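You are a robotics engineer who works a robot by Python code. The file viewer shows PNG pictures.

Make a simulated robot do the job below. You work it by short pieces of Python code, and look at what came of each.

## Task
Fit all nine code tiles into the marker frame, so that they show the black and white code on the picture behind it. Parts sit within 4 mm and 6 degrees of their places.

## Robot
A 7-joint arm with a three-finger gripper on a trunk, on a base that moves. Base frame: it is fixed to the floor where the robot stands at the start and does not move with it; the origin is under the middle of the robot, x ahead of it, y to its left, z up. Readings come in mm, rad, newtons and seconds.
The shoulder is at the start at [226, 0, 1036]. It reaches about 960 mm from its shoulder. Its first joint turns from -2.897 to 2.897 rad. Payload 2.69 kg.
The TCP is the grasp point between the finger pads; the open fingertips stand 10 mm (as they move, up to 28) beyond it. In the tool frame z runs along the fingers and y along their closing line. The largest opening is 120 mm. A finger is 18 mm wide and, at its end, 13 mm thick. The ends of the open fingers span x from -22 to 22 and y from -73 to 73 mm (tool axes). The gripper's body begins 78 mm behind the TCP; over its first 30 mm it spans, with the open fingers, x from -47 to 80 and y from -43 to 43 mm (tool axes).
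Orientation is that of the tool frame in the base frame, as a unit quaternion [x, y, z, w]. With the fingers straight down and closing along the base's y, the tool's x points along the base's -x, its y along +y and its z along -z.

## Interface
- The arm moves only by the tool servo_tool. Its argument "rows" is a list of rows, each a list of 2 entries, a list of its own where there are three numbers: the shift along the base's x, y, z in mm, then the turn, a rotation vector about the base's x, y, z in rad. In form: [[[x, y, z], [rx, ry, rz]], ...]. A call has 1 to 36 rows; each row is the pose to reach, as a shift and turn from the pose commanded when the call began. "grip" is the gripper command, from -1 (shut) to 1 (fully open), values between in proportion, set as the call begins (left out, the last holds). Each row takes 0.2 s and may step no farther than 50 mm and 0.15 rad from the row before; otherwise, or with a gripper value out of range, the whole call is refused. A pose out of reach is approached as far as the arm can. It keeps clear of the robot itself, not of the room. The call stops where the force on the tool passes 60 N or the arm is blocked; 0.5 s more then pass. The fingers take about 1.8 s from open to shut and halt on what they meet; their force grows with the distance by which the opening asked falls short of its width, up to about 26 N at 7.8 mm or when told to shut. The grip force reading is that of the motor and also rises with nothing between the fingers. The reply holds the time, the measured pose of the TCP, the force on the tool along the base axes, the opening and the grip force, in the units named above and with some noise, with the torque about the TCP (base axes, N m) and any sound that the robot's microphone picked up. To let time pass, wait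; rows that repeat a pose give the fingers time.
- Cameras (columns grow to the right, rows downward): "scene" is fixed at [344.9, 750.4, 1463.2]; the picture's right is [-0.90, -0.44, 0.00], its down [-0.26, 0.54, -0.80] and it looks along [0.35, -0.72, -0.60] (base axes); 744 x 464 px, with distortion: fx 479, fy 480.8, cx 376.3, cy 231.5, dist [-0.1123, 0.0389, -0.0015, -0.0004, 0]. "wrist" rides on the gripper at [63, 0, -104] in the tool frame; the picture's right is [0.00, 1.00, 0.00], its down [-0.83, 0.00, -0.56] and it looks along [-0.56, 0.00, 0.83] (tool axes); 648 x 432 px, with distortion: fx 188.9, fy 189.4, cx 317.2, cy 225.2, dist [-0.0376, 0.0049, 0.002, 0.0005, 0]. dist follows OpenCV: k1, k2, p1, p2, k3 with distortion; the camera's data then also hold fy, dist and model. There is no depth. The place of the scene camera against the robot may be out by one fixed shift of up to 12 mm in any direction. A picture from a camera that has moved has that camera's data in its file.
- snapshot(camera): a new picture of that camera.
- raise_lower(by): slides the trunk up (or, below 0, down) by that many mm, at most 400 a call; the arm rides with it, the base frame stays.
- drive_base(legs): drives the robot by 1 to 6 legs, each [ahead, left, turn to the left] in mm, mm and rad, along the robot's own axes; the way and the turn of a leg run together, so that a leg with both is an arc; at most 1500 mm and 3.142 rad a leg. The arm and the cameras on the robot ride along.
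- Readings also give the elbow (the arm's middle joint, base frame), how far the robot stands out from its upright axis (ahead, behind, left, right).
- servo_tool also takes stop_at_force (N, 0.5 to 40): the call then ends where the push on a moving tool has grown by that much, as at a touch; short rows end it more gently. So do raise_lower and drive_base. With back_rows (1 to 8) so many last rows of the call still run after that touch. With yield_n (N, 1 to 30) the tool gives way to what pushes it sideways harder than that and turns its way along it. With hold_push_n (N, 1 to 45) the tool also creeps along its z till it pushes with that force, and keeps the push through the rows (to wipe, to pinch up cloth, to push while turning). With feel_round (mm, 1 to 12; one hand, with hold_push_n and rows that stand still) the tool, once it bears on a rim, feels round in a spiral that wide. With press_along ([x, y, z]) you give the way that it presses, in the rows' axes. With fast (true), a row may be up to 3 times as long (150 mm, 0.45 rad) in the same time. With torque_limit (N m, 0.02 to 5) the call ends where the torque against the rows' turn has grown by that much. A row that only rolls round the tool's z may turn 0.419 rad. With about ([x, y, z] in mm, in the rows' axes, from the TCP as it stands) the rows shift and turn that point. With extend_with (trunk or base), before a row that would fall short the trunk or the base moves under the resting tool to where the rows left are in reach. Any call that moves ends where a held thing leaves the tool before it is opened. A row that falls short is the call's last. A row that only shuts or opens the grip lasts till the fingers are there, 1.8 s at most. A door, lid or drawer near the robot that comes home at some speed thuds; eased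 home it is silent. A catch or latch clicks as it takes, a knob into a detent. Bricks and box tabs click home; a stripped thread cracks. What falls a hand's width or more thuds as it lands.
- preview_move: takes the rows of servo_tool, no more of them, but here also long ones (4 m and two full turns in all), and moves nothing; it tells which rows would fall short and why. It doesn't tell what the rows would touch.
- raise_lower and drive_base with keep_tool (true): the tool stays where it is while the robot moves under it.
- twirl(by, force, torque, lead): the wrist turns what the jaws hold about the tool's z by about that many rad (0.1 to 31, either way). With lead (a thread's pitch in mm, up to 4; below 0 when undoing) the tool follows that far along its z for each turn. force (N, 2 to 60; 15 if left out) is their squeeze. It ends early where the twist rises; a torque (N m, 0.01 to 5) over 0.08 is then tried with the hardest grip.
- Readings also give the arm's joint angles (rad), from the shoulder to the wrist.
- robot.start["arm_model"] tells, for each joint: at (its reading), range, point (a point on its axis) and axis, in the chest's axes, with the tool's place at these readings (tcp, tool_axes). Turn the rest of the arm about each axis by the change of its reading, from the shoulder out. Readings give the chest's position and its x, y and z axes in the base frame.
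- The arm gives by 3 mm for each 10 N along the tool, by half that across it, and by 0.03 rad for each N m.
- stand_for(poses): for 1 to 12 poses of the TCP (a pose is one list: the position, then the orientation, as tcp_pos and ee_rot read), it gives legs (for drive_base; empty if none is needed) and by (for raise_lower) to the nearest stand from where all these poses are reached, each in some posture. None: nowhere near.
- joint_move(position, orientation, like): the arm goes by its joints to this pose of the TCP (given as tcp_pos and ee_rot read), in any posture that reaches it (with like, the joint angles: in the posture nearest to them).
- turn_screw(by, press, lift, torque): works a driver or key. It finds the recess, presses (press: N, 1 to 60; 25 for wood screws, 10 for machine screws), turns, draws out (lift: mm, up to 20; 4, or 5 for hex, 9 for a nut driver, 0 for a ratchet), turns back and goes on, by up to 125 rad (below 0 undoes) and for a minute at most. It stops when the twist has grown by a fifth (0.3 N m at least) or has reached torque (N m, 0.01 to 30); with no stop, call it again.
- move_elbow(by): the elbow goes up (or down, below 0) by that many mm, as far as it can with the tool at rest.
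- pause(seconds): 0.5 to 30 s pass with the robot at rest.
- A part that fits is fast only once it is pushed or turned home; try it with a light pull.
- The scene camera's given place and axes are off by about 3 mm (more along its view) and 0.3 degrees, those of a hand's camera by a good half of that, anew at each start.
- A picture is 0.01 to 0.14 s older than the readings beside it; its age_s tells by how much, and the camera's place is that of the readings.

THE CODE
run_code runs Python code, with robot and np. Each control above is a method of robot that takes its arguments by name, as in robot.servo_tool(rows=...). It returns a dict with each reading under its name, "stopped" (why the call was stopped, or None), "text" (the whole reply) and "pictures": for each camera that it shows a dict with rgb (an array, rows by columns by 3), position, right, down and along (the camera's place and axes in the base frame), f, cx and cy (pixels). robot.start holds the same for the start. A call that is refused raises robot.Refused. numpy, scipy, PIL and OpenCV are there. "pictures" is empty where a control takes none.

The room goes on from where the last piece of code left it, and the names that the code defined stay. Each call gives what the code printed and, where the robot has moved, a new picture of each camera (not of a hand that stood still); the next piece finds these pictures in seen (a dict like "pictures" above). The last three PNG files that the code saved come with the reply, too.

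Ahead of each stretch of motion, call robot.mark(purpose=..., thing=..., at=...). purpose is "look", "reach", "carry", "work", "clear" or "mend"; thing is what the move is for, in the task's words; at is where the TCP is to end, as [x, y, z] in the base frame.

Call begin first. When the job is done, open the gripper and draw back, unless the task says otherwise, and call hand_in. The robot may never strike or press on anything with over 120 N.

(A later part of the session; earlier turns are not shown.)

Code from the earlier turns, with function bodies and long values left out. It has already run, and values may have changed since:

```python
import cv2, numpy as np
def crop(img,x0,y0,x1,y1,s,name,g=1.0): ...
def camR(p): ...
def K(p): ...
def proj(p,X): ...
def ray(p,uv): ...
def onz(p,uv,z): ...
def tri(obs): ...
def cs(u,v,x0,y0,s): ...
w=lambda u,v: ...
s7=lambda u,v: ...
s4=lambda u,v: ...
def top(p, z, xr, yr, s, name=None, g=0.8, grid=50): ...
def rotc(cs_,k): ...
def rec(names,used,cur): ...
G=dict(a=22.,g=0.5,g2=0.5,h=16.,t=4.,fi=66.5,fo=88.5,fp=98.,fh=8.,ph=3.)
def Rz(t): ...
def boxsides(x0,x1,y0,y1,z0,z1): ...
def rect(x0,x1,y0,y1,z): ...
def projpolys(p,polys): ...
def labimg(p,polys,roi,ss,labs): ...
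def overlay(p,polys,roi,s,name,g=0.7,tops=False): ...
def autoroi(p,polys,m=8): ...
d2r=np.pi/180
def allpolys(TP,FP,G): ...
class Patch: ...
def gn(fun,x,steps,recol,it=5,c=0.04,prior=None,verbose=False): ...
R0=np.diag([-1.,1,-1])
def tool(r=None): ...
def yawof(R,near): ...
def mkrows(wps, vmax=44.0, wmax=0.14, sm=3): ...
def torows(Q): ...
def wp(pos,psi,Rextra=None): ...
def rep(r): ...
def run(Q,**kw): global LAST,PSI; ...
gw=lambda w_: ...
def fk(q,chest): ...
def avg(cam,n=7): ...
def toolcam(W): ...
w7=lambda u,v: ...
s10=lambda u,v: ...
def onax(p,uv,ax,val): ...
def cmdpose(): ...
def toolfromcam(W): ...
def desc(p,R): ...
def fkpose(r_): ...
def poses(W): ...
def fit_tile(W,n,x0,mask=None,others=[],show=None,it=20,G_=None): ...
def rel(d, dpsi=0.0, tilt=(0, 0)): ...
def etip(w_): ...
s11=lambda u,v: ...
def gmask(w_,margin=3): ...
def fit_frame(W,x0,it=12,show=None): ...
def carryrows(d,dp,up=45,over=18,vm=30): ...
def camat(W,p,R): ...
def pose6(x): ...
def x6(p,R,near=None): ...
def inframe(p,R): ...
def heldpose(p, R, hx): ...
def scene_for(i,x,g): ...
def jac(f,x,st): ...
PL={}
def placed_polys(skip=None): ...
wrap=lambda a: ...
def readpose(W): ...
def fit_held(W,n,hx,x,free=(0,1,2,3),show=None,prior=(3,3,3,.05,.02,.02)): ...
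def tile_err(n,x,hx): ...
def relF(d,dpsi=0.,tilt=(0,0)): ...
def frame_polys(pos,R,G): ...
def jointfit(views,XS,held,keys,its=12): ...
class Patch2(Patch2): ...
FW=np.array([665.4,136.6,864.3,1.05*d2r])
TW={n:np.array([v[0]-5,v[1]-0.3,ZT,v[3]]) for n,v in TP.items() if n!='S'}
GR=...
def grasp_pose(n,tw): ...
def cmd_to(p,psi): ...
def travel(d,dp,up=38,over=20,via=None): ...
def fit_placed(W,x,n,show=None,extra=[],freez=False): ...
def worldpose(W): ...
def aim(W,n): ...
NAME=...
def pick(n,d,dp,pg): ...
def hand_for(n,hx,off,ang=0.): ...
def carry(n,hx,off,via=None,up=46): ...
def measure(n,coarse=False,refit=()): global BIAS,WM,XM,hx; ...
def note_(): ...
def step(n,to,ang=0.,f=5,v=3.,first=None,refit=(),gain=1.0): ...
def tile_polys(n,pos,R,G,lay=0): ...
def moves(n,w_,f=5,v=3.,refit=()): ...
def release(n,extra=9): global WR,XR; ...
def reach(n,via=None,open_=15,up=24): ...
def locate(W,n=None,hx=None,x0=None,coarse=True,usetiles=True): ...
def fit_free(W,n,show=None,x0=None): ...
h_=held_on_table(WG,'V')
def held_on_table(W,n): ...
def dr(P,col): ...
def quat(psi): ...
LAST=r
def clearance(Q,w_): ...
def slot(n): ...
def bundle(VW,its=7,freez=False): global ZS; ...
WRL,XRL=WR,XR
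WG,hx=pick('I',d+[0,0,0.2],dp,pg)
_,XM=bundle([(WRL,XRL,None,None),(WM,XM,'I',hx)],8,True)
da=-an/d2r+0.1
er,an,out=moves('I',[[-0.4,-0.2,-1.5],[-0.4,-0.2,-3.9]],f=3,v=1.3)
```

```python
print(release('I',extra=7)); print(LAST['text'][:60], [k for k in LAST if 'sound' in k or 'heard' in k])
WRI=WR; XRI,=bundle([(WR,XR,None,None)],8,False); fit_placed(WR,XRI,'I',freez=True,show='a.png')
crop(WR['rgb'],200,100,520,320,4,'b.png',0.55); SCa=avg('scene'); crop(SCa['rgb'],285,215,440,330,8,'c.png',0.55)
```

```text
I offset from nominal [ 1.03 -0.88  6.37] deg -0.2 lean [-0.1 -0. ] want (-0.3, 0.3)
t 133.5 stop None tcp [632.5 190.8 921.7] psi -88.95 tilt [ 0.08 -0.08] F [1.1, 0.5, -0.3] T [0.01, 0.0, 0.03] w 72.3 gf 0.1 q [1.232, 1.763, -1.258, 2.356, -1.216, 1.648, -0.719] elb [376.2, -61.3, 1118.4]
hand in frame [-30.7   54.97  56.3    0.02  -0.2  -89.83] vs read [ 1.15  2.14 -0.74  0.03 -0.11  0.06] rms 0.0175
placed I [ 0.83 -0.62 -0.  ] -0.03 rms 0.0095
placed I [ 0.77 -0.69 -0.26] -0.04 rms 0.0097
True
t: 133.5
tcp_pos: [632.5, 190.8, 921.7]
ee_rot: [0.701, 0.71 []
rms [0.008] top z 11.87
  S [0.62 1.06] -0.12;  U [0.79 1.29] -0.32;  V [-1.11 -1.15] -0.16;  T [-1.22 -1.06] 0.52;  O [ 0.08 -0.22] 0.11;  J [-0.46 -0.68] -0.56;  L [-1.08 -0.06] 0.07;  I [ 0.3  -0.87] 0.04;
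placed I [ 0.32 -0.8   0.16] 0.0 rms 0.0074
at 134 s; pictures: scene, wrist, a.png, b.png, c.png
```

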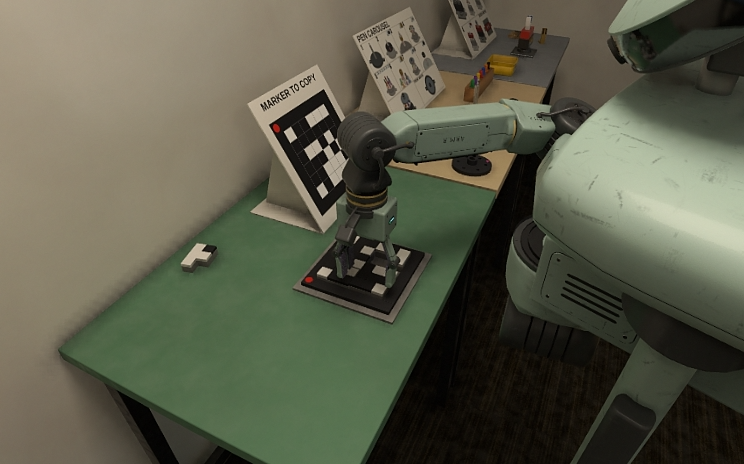

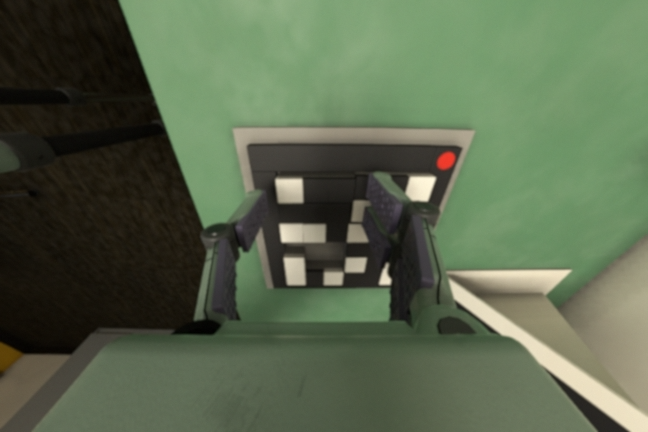

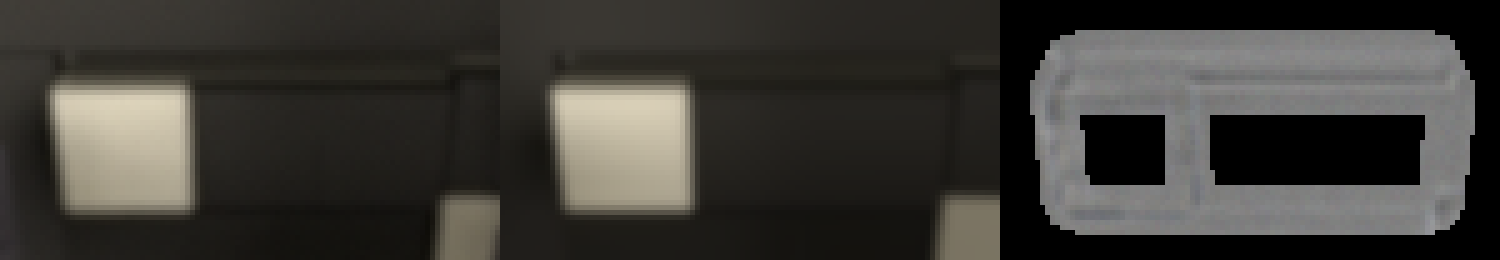

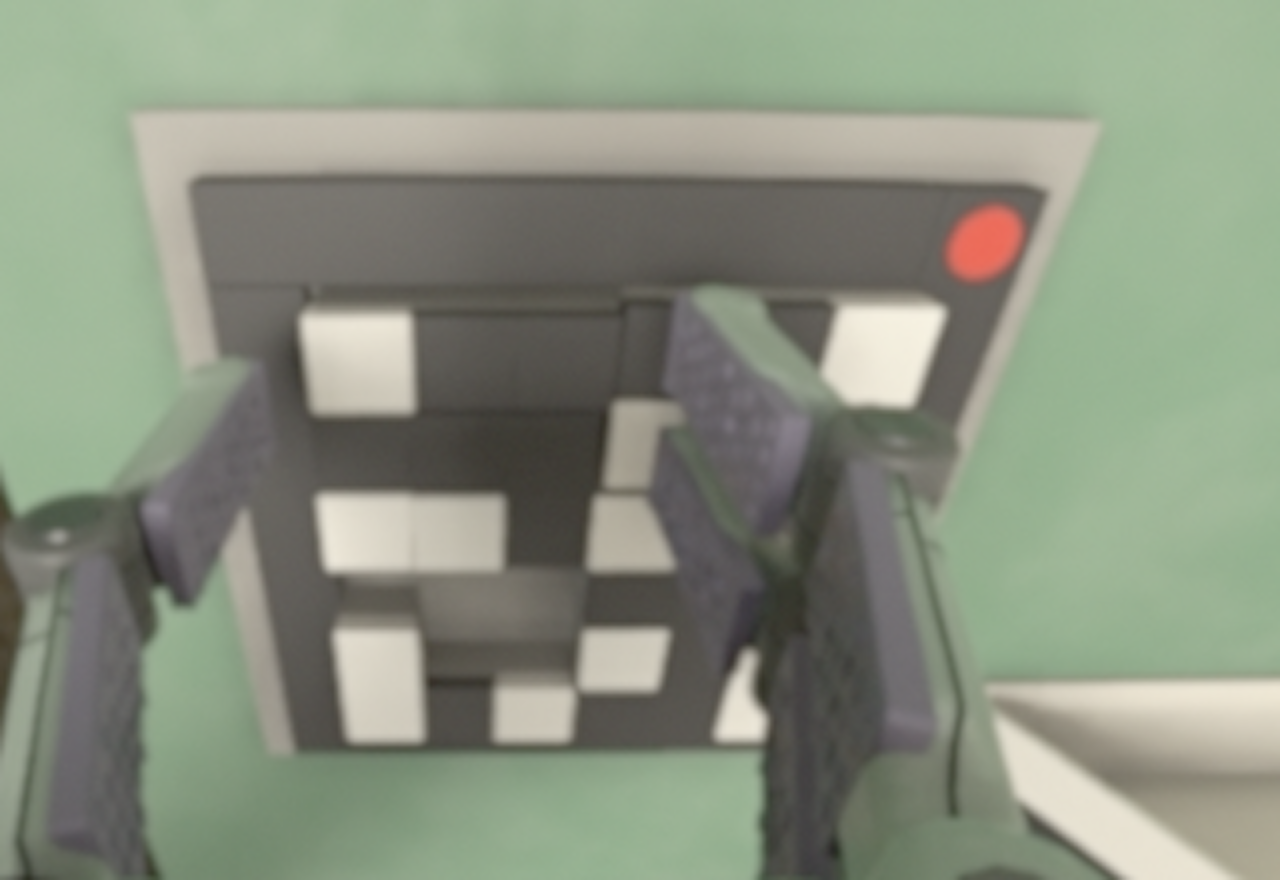

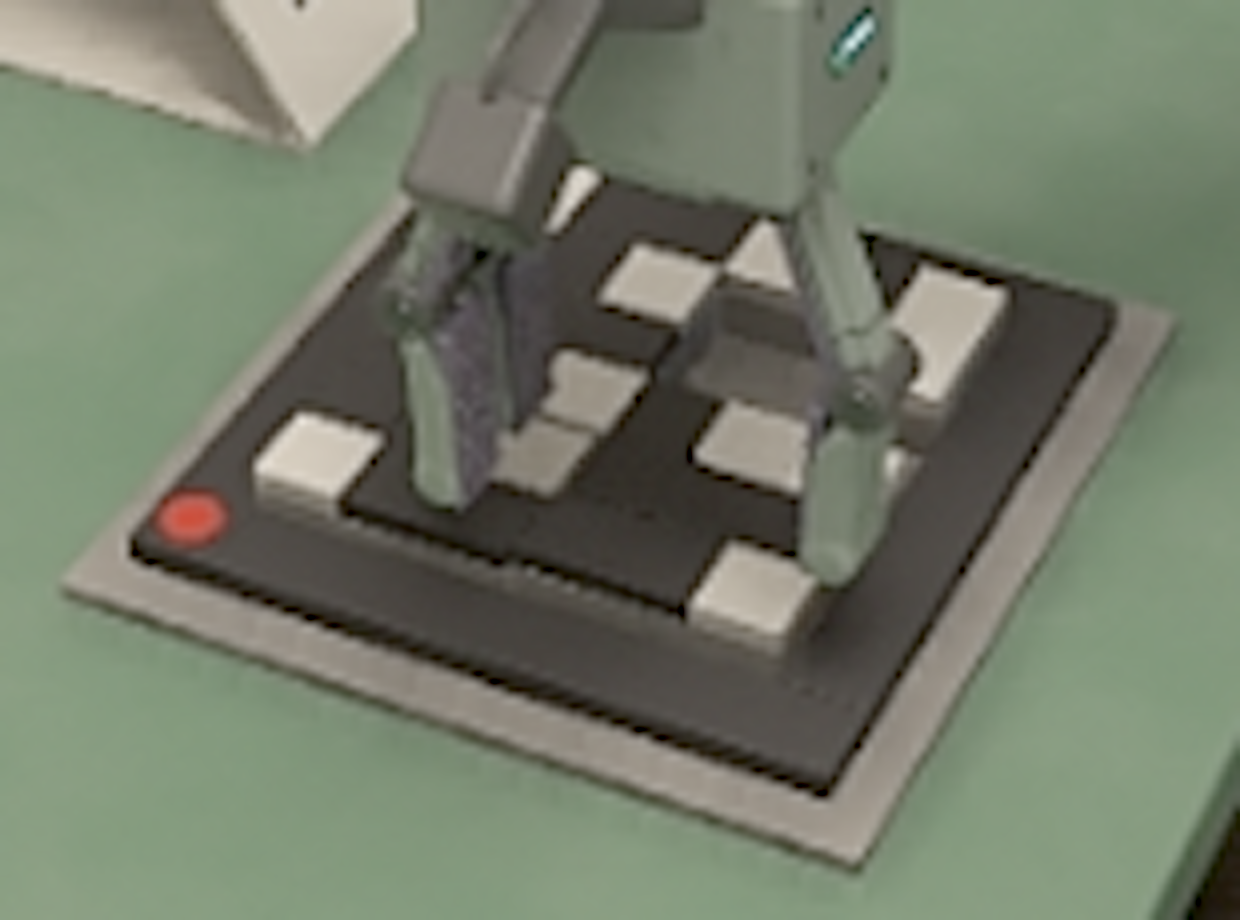

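```python
tgt=FW[:3]+Rz(FW[3])@np.array([-30.4,-22.0,44]); d,dp=cmd_to(tgt,FW[3])
Q=mkrows([rel([d[0],d[1],0],dp),rel(d,dp)],vmax=[30,6]); print(robot.preview_move(rows=torows(Q))['text'])
robot.mark(purpose='mend',thing='code tiles beside the last gap',at=[float(v) for v in tgt+[0,8,-14]])
r=run(Q,grip=gw(8))
WM=avg('wrist'); XM=locate(WM); BIAS=XM-readpose(WM); XM,=bundle([(WM,XM,None,None)],6); print(XM)
crop(WM['rgb'],200,100,440,320,5,'b.png',0.55)
```

```text
every row is in reach
t 137.0 stop None tcp [635.1 114.5 908.8] psi 1.03 tilt [0.23 0.12] F [0.0, -0.4, -0.7] T [-0.04, -0.01, 0.01] w 7.9 gf 0.1 q [1.363, 1.677, -1.293, 2.265, -1.307, 1.71, -2.522] elb [326.1, -69.0, 1085.0]
hand in frame [-30.64 -20.64  44.76  -0.19   0.06   0.13] vs read [-0.56  2.75  0.21 -0.41  0.04  0.07] rms 0.0122
rms [0.007] top z 11.87
  S [0.36 1.04] -0.21;  U [-0.19  0.65] -0.06;  V [-1.38 -1.71] 0.19;  T [-1.44 -1.91] 0.48;  O [-0.09 -1.15] 1.07;  J [-0.41 -0.9 ] 0.01;  L [-1.26 -0.84] 0.12;  I [-0.05 -1.69] 0.1;
[-30.767 -21.531  44.492   0.004  -0.001   0.004]
at 137 s; pictures: scene, wrist, b.png
```

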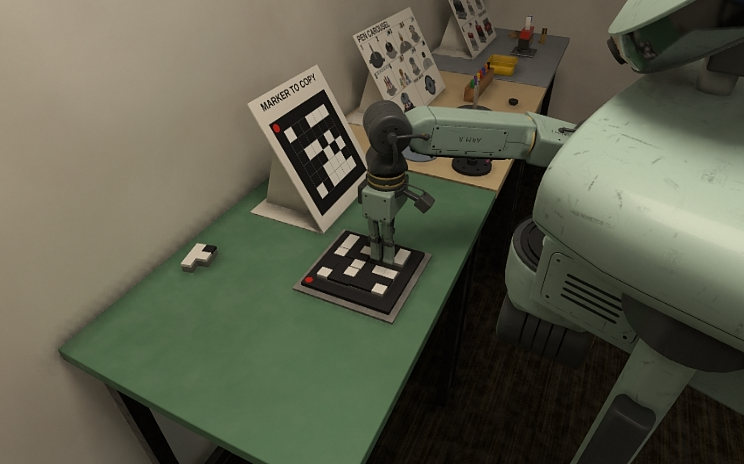

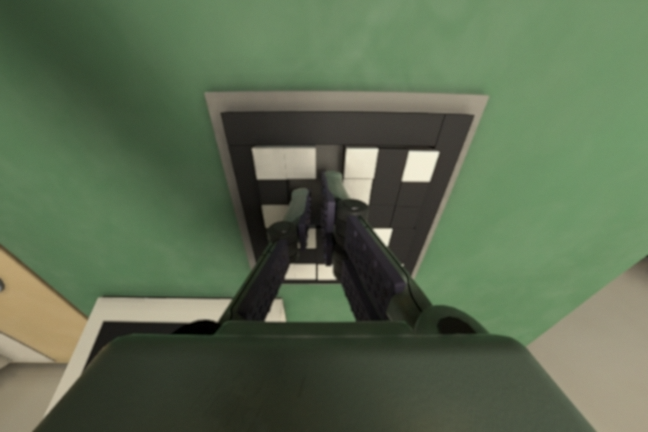

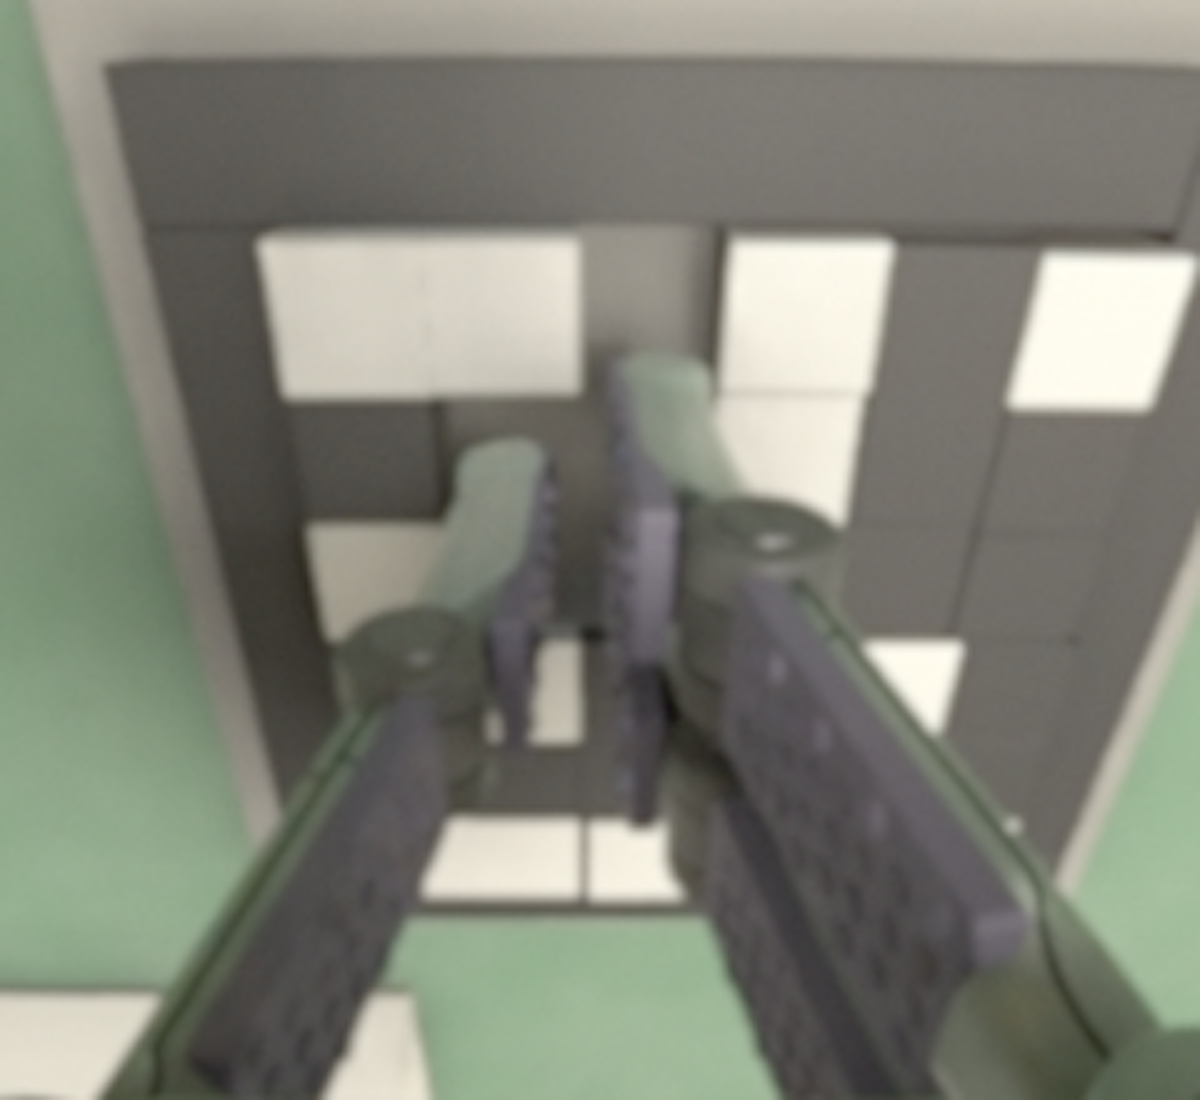

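```python
r=run(mkrows([relF([0,-0.3,-15.5]),relF([0,6.2,-15.5])],vmax=[4.5,1.8],sm=2),stop_at_force=4)
WM=avg('wrist'); XM=locate(WM,x0=readpose(WM)+BIAS*[1,1,1,0,0,0],usetiles=['J','L'])
PL0={k:v.copy() for k,v in PL.items()}; yT=XM[1]+16.2
PL['T'][1]=slot('T')[0][1]+yT; PL['V'][1]=slot('V')[0][1]+yT; PL['I'][1]=slot('I')[0][1]+yT-0.8
XM,=bundle([(WM,XM,None,None)],8); print(XM)
crop(WM['rgb'],200,100,460,320,5,'b.png',0.55)
```

```text
t 139.0 stop None tcp [634.9 121.1 894.6] psi 1.03 tilt [0.23 0.  ] F [-0.2, -0.3, -0.1] T [0.01, 0.0, -0.01] w 7.6 gf 0.0 q [1.354, 1.663, -1.325, 2.288, -1.337, 1.691, -2.498] elb [333.6, -69.1, 1077.5]
hand in frame [-30.07 -14.58  30.27   0.2   -0.16   0.16] vs read [-0.06  2.06 -0.23  0.02 -0.13  0.1 ] rms 0.0342
rms [0.009] top z 11.87
  S [0.24 0.96] -0.76;  U [-0.36  0.28] 0.14;  V [-1.3   1.15] 0.01;  T [-1.34  0.8 ] 0.12;  O [-0.23 -1.5 ] 0.55;  J [-0.46 -1.14] 0.27;  L [-1.37 -0.92] -0.0;  I [-0.07  0.33] 0.08;
[-30.12  -14.695  30.245   0.005  -0.003   0.002]
at 139 s; pictures: scene, wrist, b.png
```

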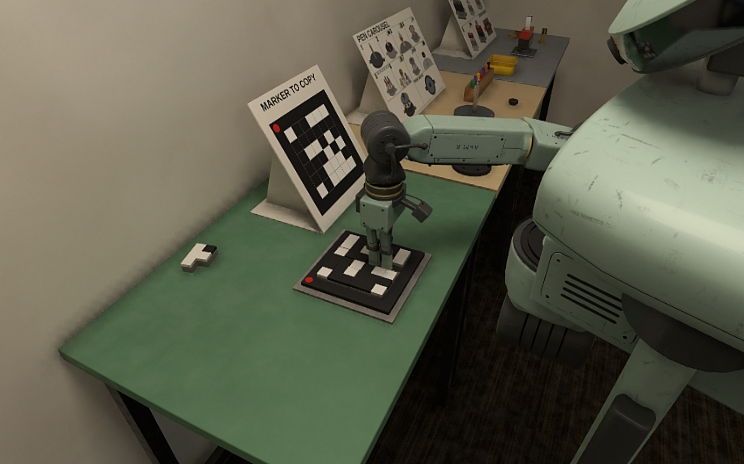

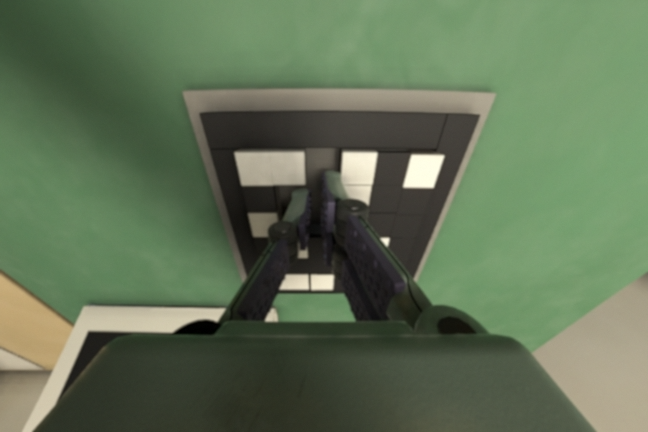

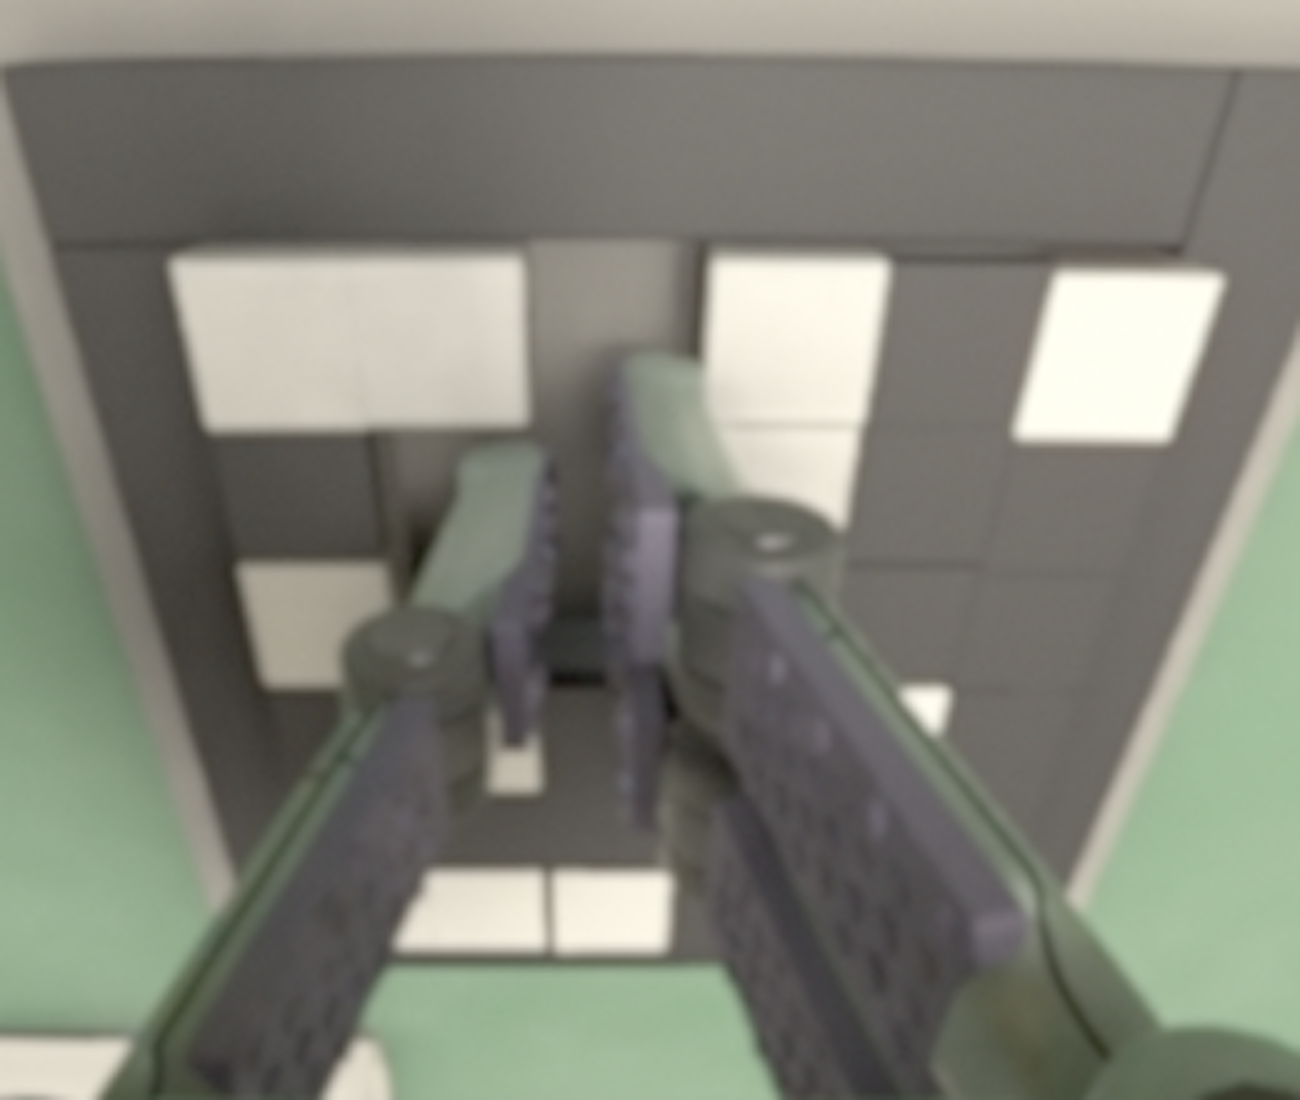

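```python
WH,XH=WM,XM.copy()
robot.mark(purpose='clear',thing='code tiles beside the last gap',at=[635,118,916])
r=run(np.array([relF([0,-1.5,0.5]),relF([0,-3,4]),relF([0,-3,11]),relF([0,-3,22])]))
WH2=avg('wrist'); XH2=locate(WH2,x0=readpose(WH2)+BIAS*[1,1,1,0,0,0])
GR['P']=(0,(3.8,3.5),43.2,6,-76)
p,psi=grasp_pose('P',TW['P']); d,dp=cmd_to(p+[0,0,22],psi); c_=clearance(travel(d,dp,up=24),58); print(c_); assert c_.min()>20
WA=reach('P'); d,dp,e,pg=aim(WA,'P')
```

```text
t 140.2 stop None tcp [634.1 117.4 916.9] psi 1.03 tilt [0.23 0.  ] F [0.6, 0.0, 0.0] T [0.0, -0.01, -0.05] w 8.1 gf 0.1 q [1.358, 1.688, -1.272, 2.264, -1.286, 1.719, -2.512] elb [334.0, -68.8, 1089.2]
hand in frame [-30.91 -18.58  53.07   0.28  -0.17   0.12] vs read [-0.39  1.65  0.05  0.05 -0.11  0.05] rms 0.0084
[ 72.  97. 115.]
15 every row is in reach
t 143.5 stop None tcp [974.3 253.1 914.2] psi -76.03 tilt [0.23 0.11] F [0.4, 0.4, 0.3] T [0.01, -0.01, 0.01] w 57.9 gf 0.0 q [0.295, 1.81, -1.637, 1.059, -1.326, 1.63, -1.351] elb [635.7, 119.4, 1117.7]
still? 8.0
P at [974.2 253.3 870.7] z fit 870.8 deg 13.77 moved [-0.4 -0.5] -0.0 rms 0.0091
move [ -1.84  -1.06 -23.12] -0.03
at 144 s; pictures: scene, wrist, a.png
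```

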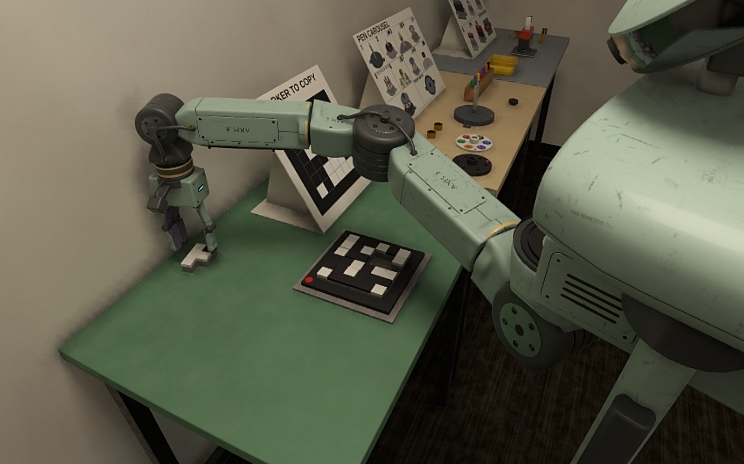

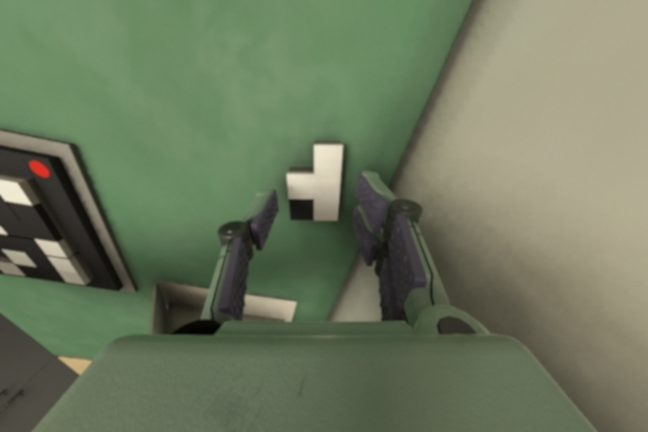

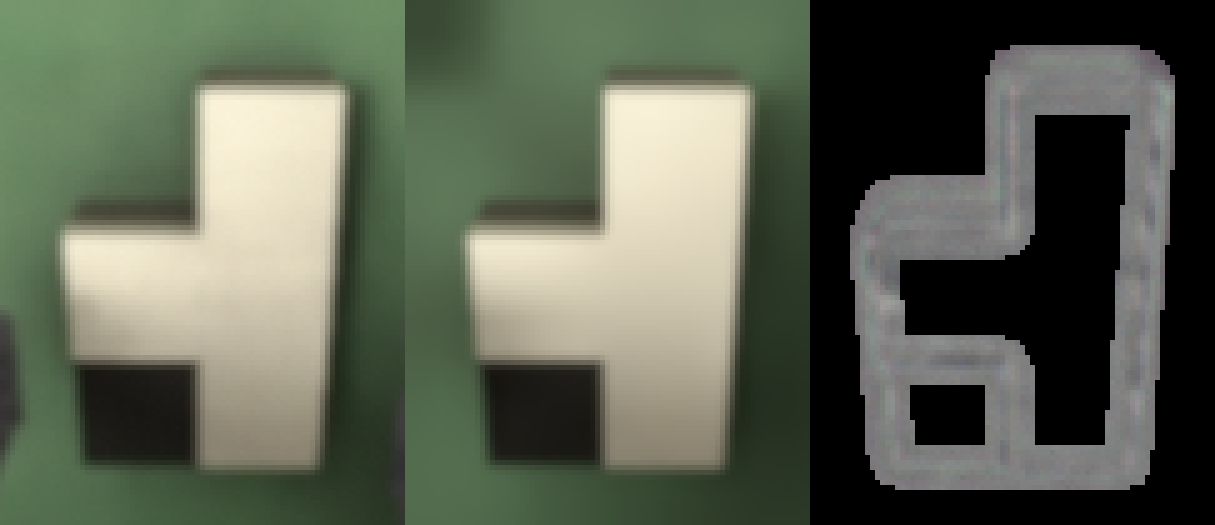

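```python
WG,hx=pick('P',d+[0,0,0.3],dp,pg)
assert abs(LAST['gripper_width']-43.2)<1.5 and LAST['grasp_force']>12 and etip(43.2)-hx[2]>4
r=carry('P',hx,[-0.8,-0.8,25])
er,an,out=measure('P',True); note_(); h_=fit_held(WM,'P',hx,XM,free=range(6))
_,_,XM=bundle([(WH,XH,None,None),(WH2,XH2,None,None),(WM,XM,'P',hx)],6); tile_err('P',XM,hx); tile_err('P',XM,h_)
```

```text
t 145.1 stop None tcp [971.1 251.6 893.3] psi -76.03 tilt [0.23 0.11] F [-0.2, 0.7, 0.5] T [0.01, -0.01, 0.0] w 57.9 gf 0.1 q [0.314, 1.785, -1.649, 1.098, -1.342, 1.599, -1.337] elb [637.0, 114.6, 1111.9]
t 145.9 stop None tcp [971.  251.5 893.3] psi -76.03 tilt [0.23 0.11] F [0.9, -0.9, -0.3] T [0.01, -0.03, 0.03] w 43.3 gf 20.5 q [0.314, 1.785, -1.649, 1.098, -1.342, 1.599, -1.337] elb [636.3, 115.5, 1110.6]
P at [973.5 253.4 870.7] z fit 870.9 deg 13.92 moved [-0.7  0.1] 0.1 rms 0.0115
held [ 0.72  1.1  23.03 89.83  0.   -0.22] depth 3.7
Traceback (most recent call last):
  File "code72", line 3, in <module>
    assert abs(LAST['gripper_width']-43.2)<1.5 and LAST['grasp_force']>12 and etip(43.2)-hx[2]>4
           ^^^^^^^^^^^^^^^^^^^^^^^^^^^^^^^^^^^^^^^^^^^^^^^^^^^^^^^^^^^^^^^^^^^^^^^^^^^^^^^^^^^^^
AssertionError
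at 146 s; pictures: scene, wrist, a.png
```

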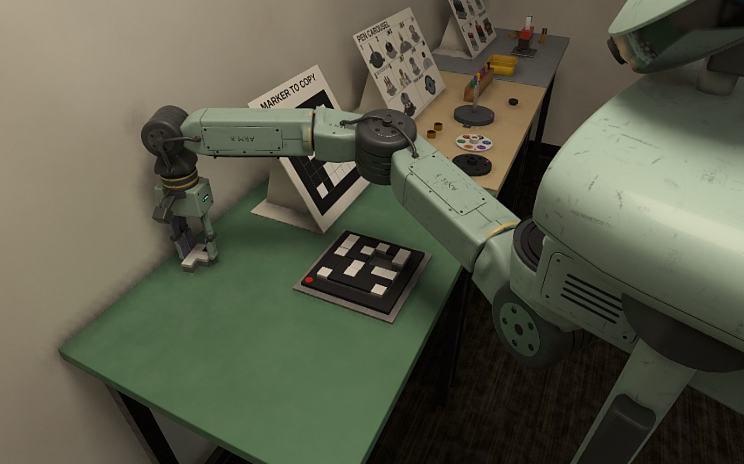

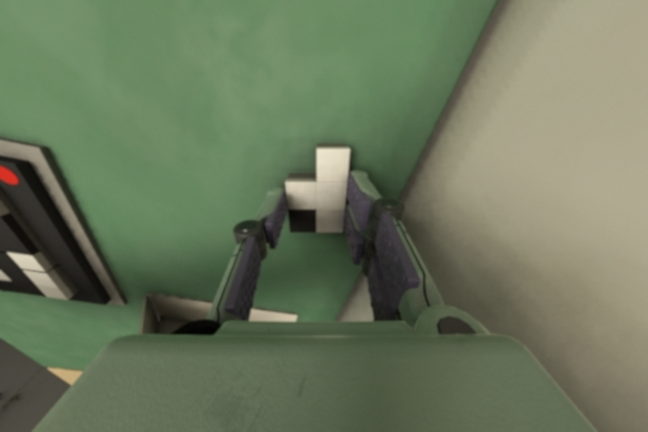

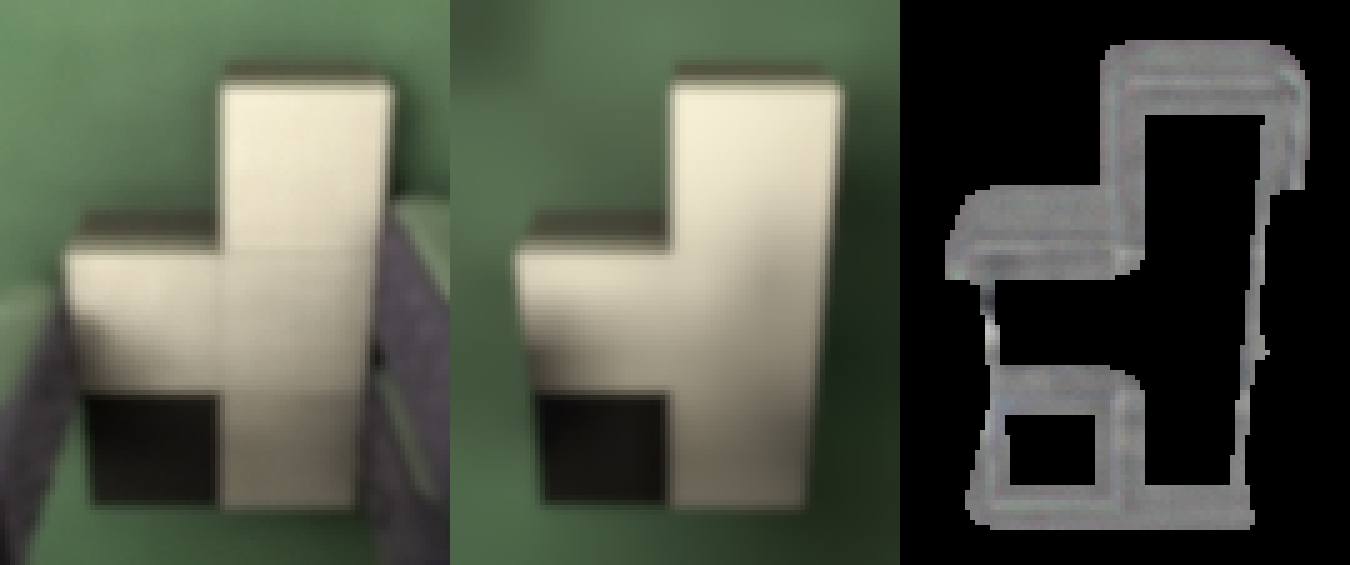

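```python
robot.mark(purpose='carry',thing=NAME['P'],at=[float(v) for v in hand_for('P',hx,[0,0,5])[0]])
r=run(np.array([rel([0,0,z]) for z in (2,6,12)]))
def held_air(W,n,hx):
    c=camat(W,np.array([0,0,100.]),R0); pf=lambda h: tile_polys(n,*heldpose(np.array([0,0,100.]),R0,h),G)
    P_=Patch2(c,pf(hx),1.0,2.2,0,ss=12,m=10,band=4,mask=gmask(W['w'],2))
    h,e=gn(lambda y:P_.res(pf(y)),hx,[.25,.25,.3,.008,.01,.01],lambda y:P_.colors(pf(y)),20,c=0.02,prior=(3,3,3,.05,.02,.02)); print((h*[1,1,1,57.3,57.3,57.3]).round(2),round(e,4)); return h
WL=avg('wrist'); h0=held_air(WG,'P',hx); h1=held_air(WL,'P',hx)
```

```text
t 147.0 stop None tcp [971.  250.2 903.9] psi -76.03 tilt [0.23 0.11] F [0.3, 0.3, 0.5] T [-0.01, -0.02, -0.02] w 43.3 gf 25.3 q [0.314, 1.799, -1.641, 1.093, -1.333, 1.613, -1.339] elb [634.7, 114.1, 1112.9]
[ 0.86  1.13 22.79 89.88 -0.15 -0.34] 0.0104
[ 1.08  1.09 22.34 89.94 -0.36 -0.27] 0.0107
at 147 s; pictures: scene, wrist
```

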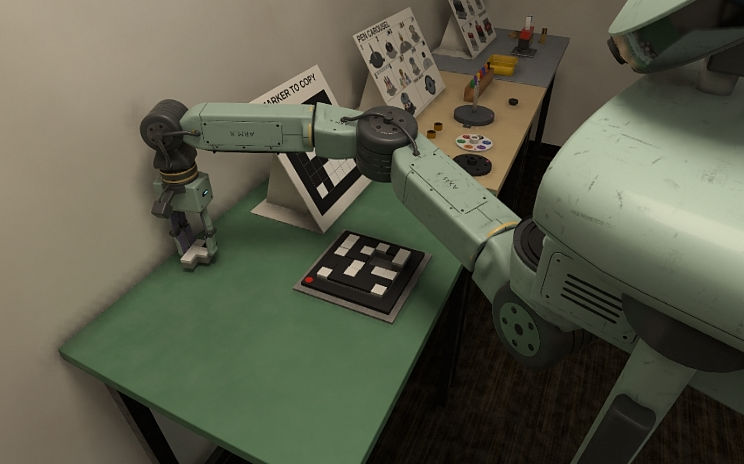

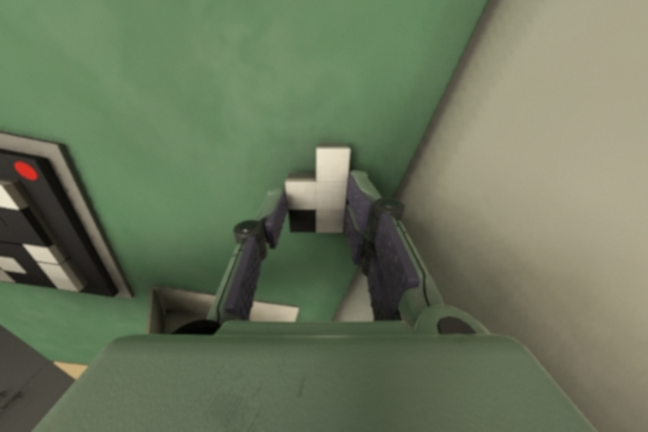

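```python
hx=0.5*(h0+h1); hx[4]=0
r=carry('P',hx,[-0.8,-0.8,25],up=32)
er,an,out=measure('P',True); note_(); h_=fit_held(WM,'P',hx,XM,free=range(6))
_,_,XM=bundle([(WH,XH,None,None),(WH2,XH2,None,None),(WM,XM,'P',hx)],6); tile_err('P',XM,hx); tile_err('P',XM,h_)
```

```text
15 every row is in reach
t 150.3 stop None tcp [636.8 112.4 925.2] psi 1.15 tilt [-0.12  0.11] F [0.7, -0.3, -0.8] T [0.03, -0.01, 0.01] w 43.3 gf 25.2 q [1.356, 1.707, -1.258, 2.241, -1.267, 1.728, -2.529] elb [333.5, -69.9, 1096.2]
hand in frame [-29.04 -22.82  61.48  -0.08   0.06   0.31] vs read [-0.83  2.14  0.47  0.04 -0.01  0.12] rms 0.0086
held [ 1.01  1.21 22.48 89.91  0.   -0.3 ] rms 0.0127
P offset from nominal [-1.48 -1.84 27.13] deg 0.22 lean [-0.24  0.08] want (-0.4, -0.5)
held [ 0.96  1.21 22.63 89.9   0.27 -0.62] rms 0.0124
rms [0.008 0.007 0.007] top z 11.87
  S [0.39 0.85] -0.55;  U [-0.01  0.69] 0.39;  V [-1.28  0.69] -0.05;  T [-1.33  0.63] 0.1;  O [-0.18 -1.41] 1.18;  J [-0.55 -1.21] 0.03;  L [-1.38 -1.08] 0.01;  I [-0.03  0.28] 0.12;
P offset from nominal [-1.42 -2.09 27.1 ] deg 0.24 lean [-0.24 -0.07] want (-0.4, -0.5)
P offset from nominal [-1.36 -2.09 26.95] deg 0.22 lean [-0.56  0.2 ] want (-0.4, -0.5)
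at 150 s; pictures: scene, wrist, a.png, b.png
```

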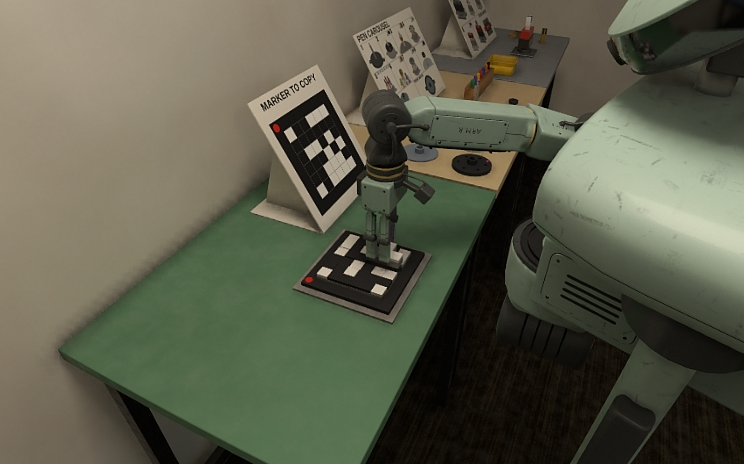

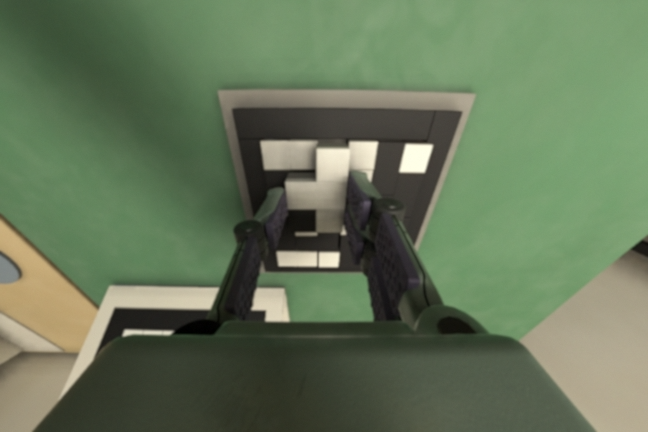

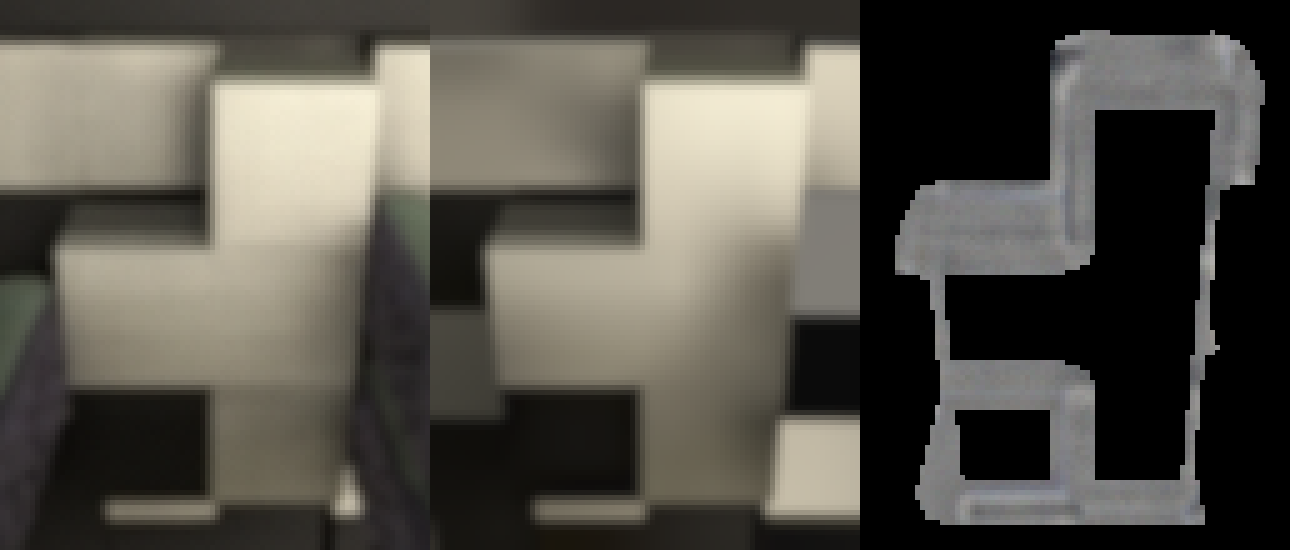

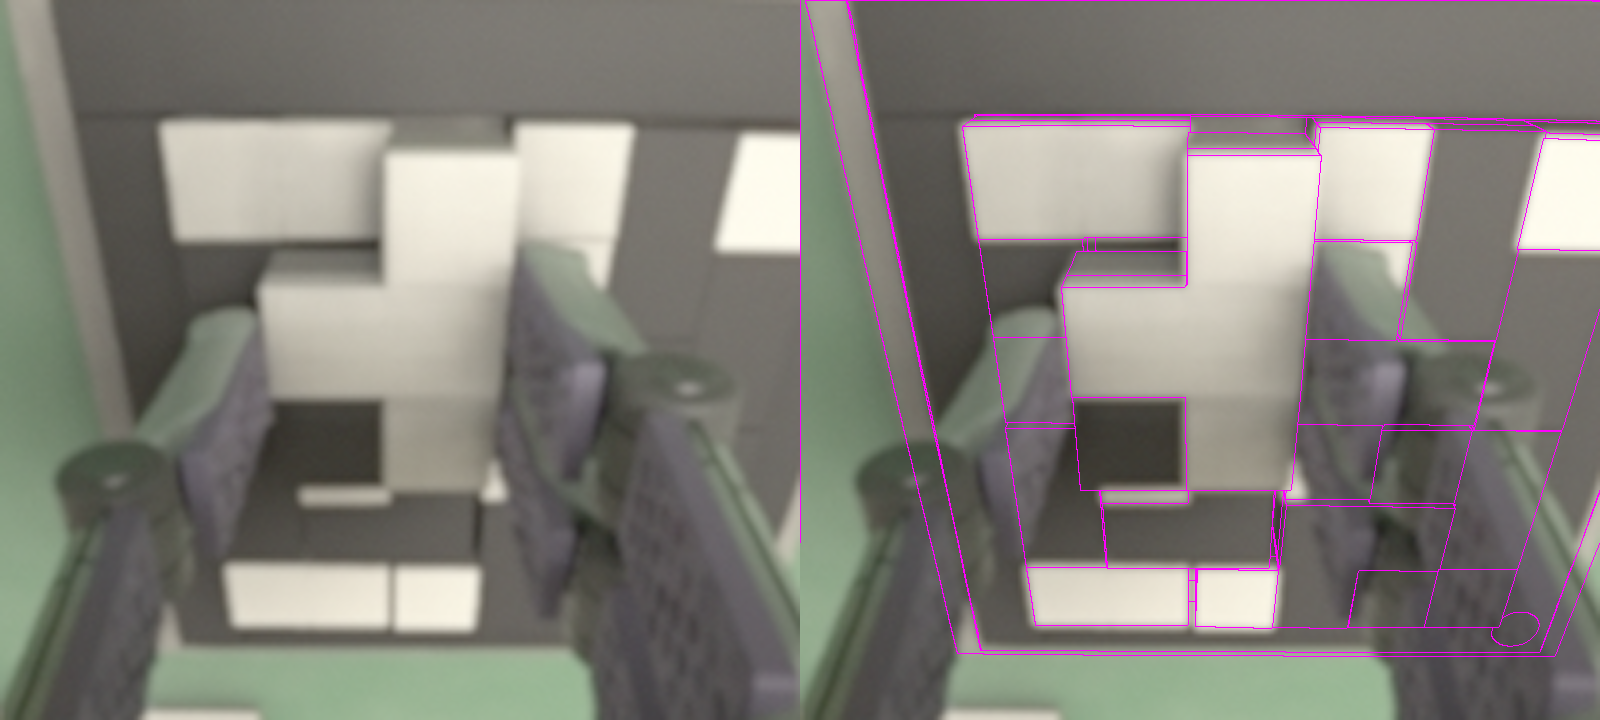

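```python
er,an,out=moves('P',[[0.3,1.6,-3,-0.15],[0.3,1.6,-5,-0.15]],f=4,v=2.5)
if -1.55<er[0]<-0.3 and -1.1<er[1]<0.7 and abs(an)<0.6*d2r and not LAST['stopped']:
    er,an,out=moves('P',[[0,0,-5],[-0.3-er[0],0,10.3-er[2]]],f=4,v=3)
```

```text
t 151.4 stop None tcp [637.9 117.3 920.3] psi 1.03 tilt [-0.23  0.11] F [0.2, 0.3, -0.4] T [0.05, -0.01, 0.06] w 43.3 gf 25.7 q [1.351, 1.703, -1.271, 2.251, -1.278, 1.719, -2.519] elb [334.1, -68.0, 1095.7]
hand in frame [-28.49 -19.99  56.31   0.03  -0.02   0.25] vs read [-0.75  0.73  0.11  0.23 -0.14  0.13] rms 0.0076
held [ 1.03  1.23 22.39 89.96  0.   -0.3 ] rms 0.0131
P offset from nominal [-0.92  1.05 22.05] deg 0.2 lean [-0.33 -0.04] want (-0.4, -0.5)
at 151 s; pictures: scene, wrist, a.png, b.png
```

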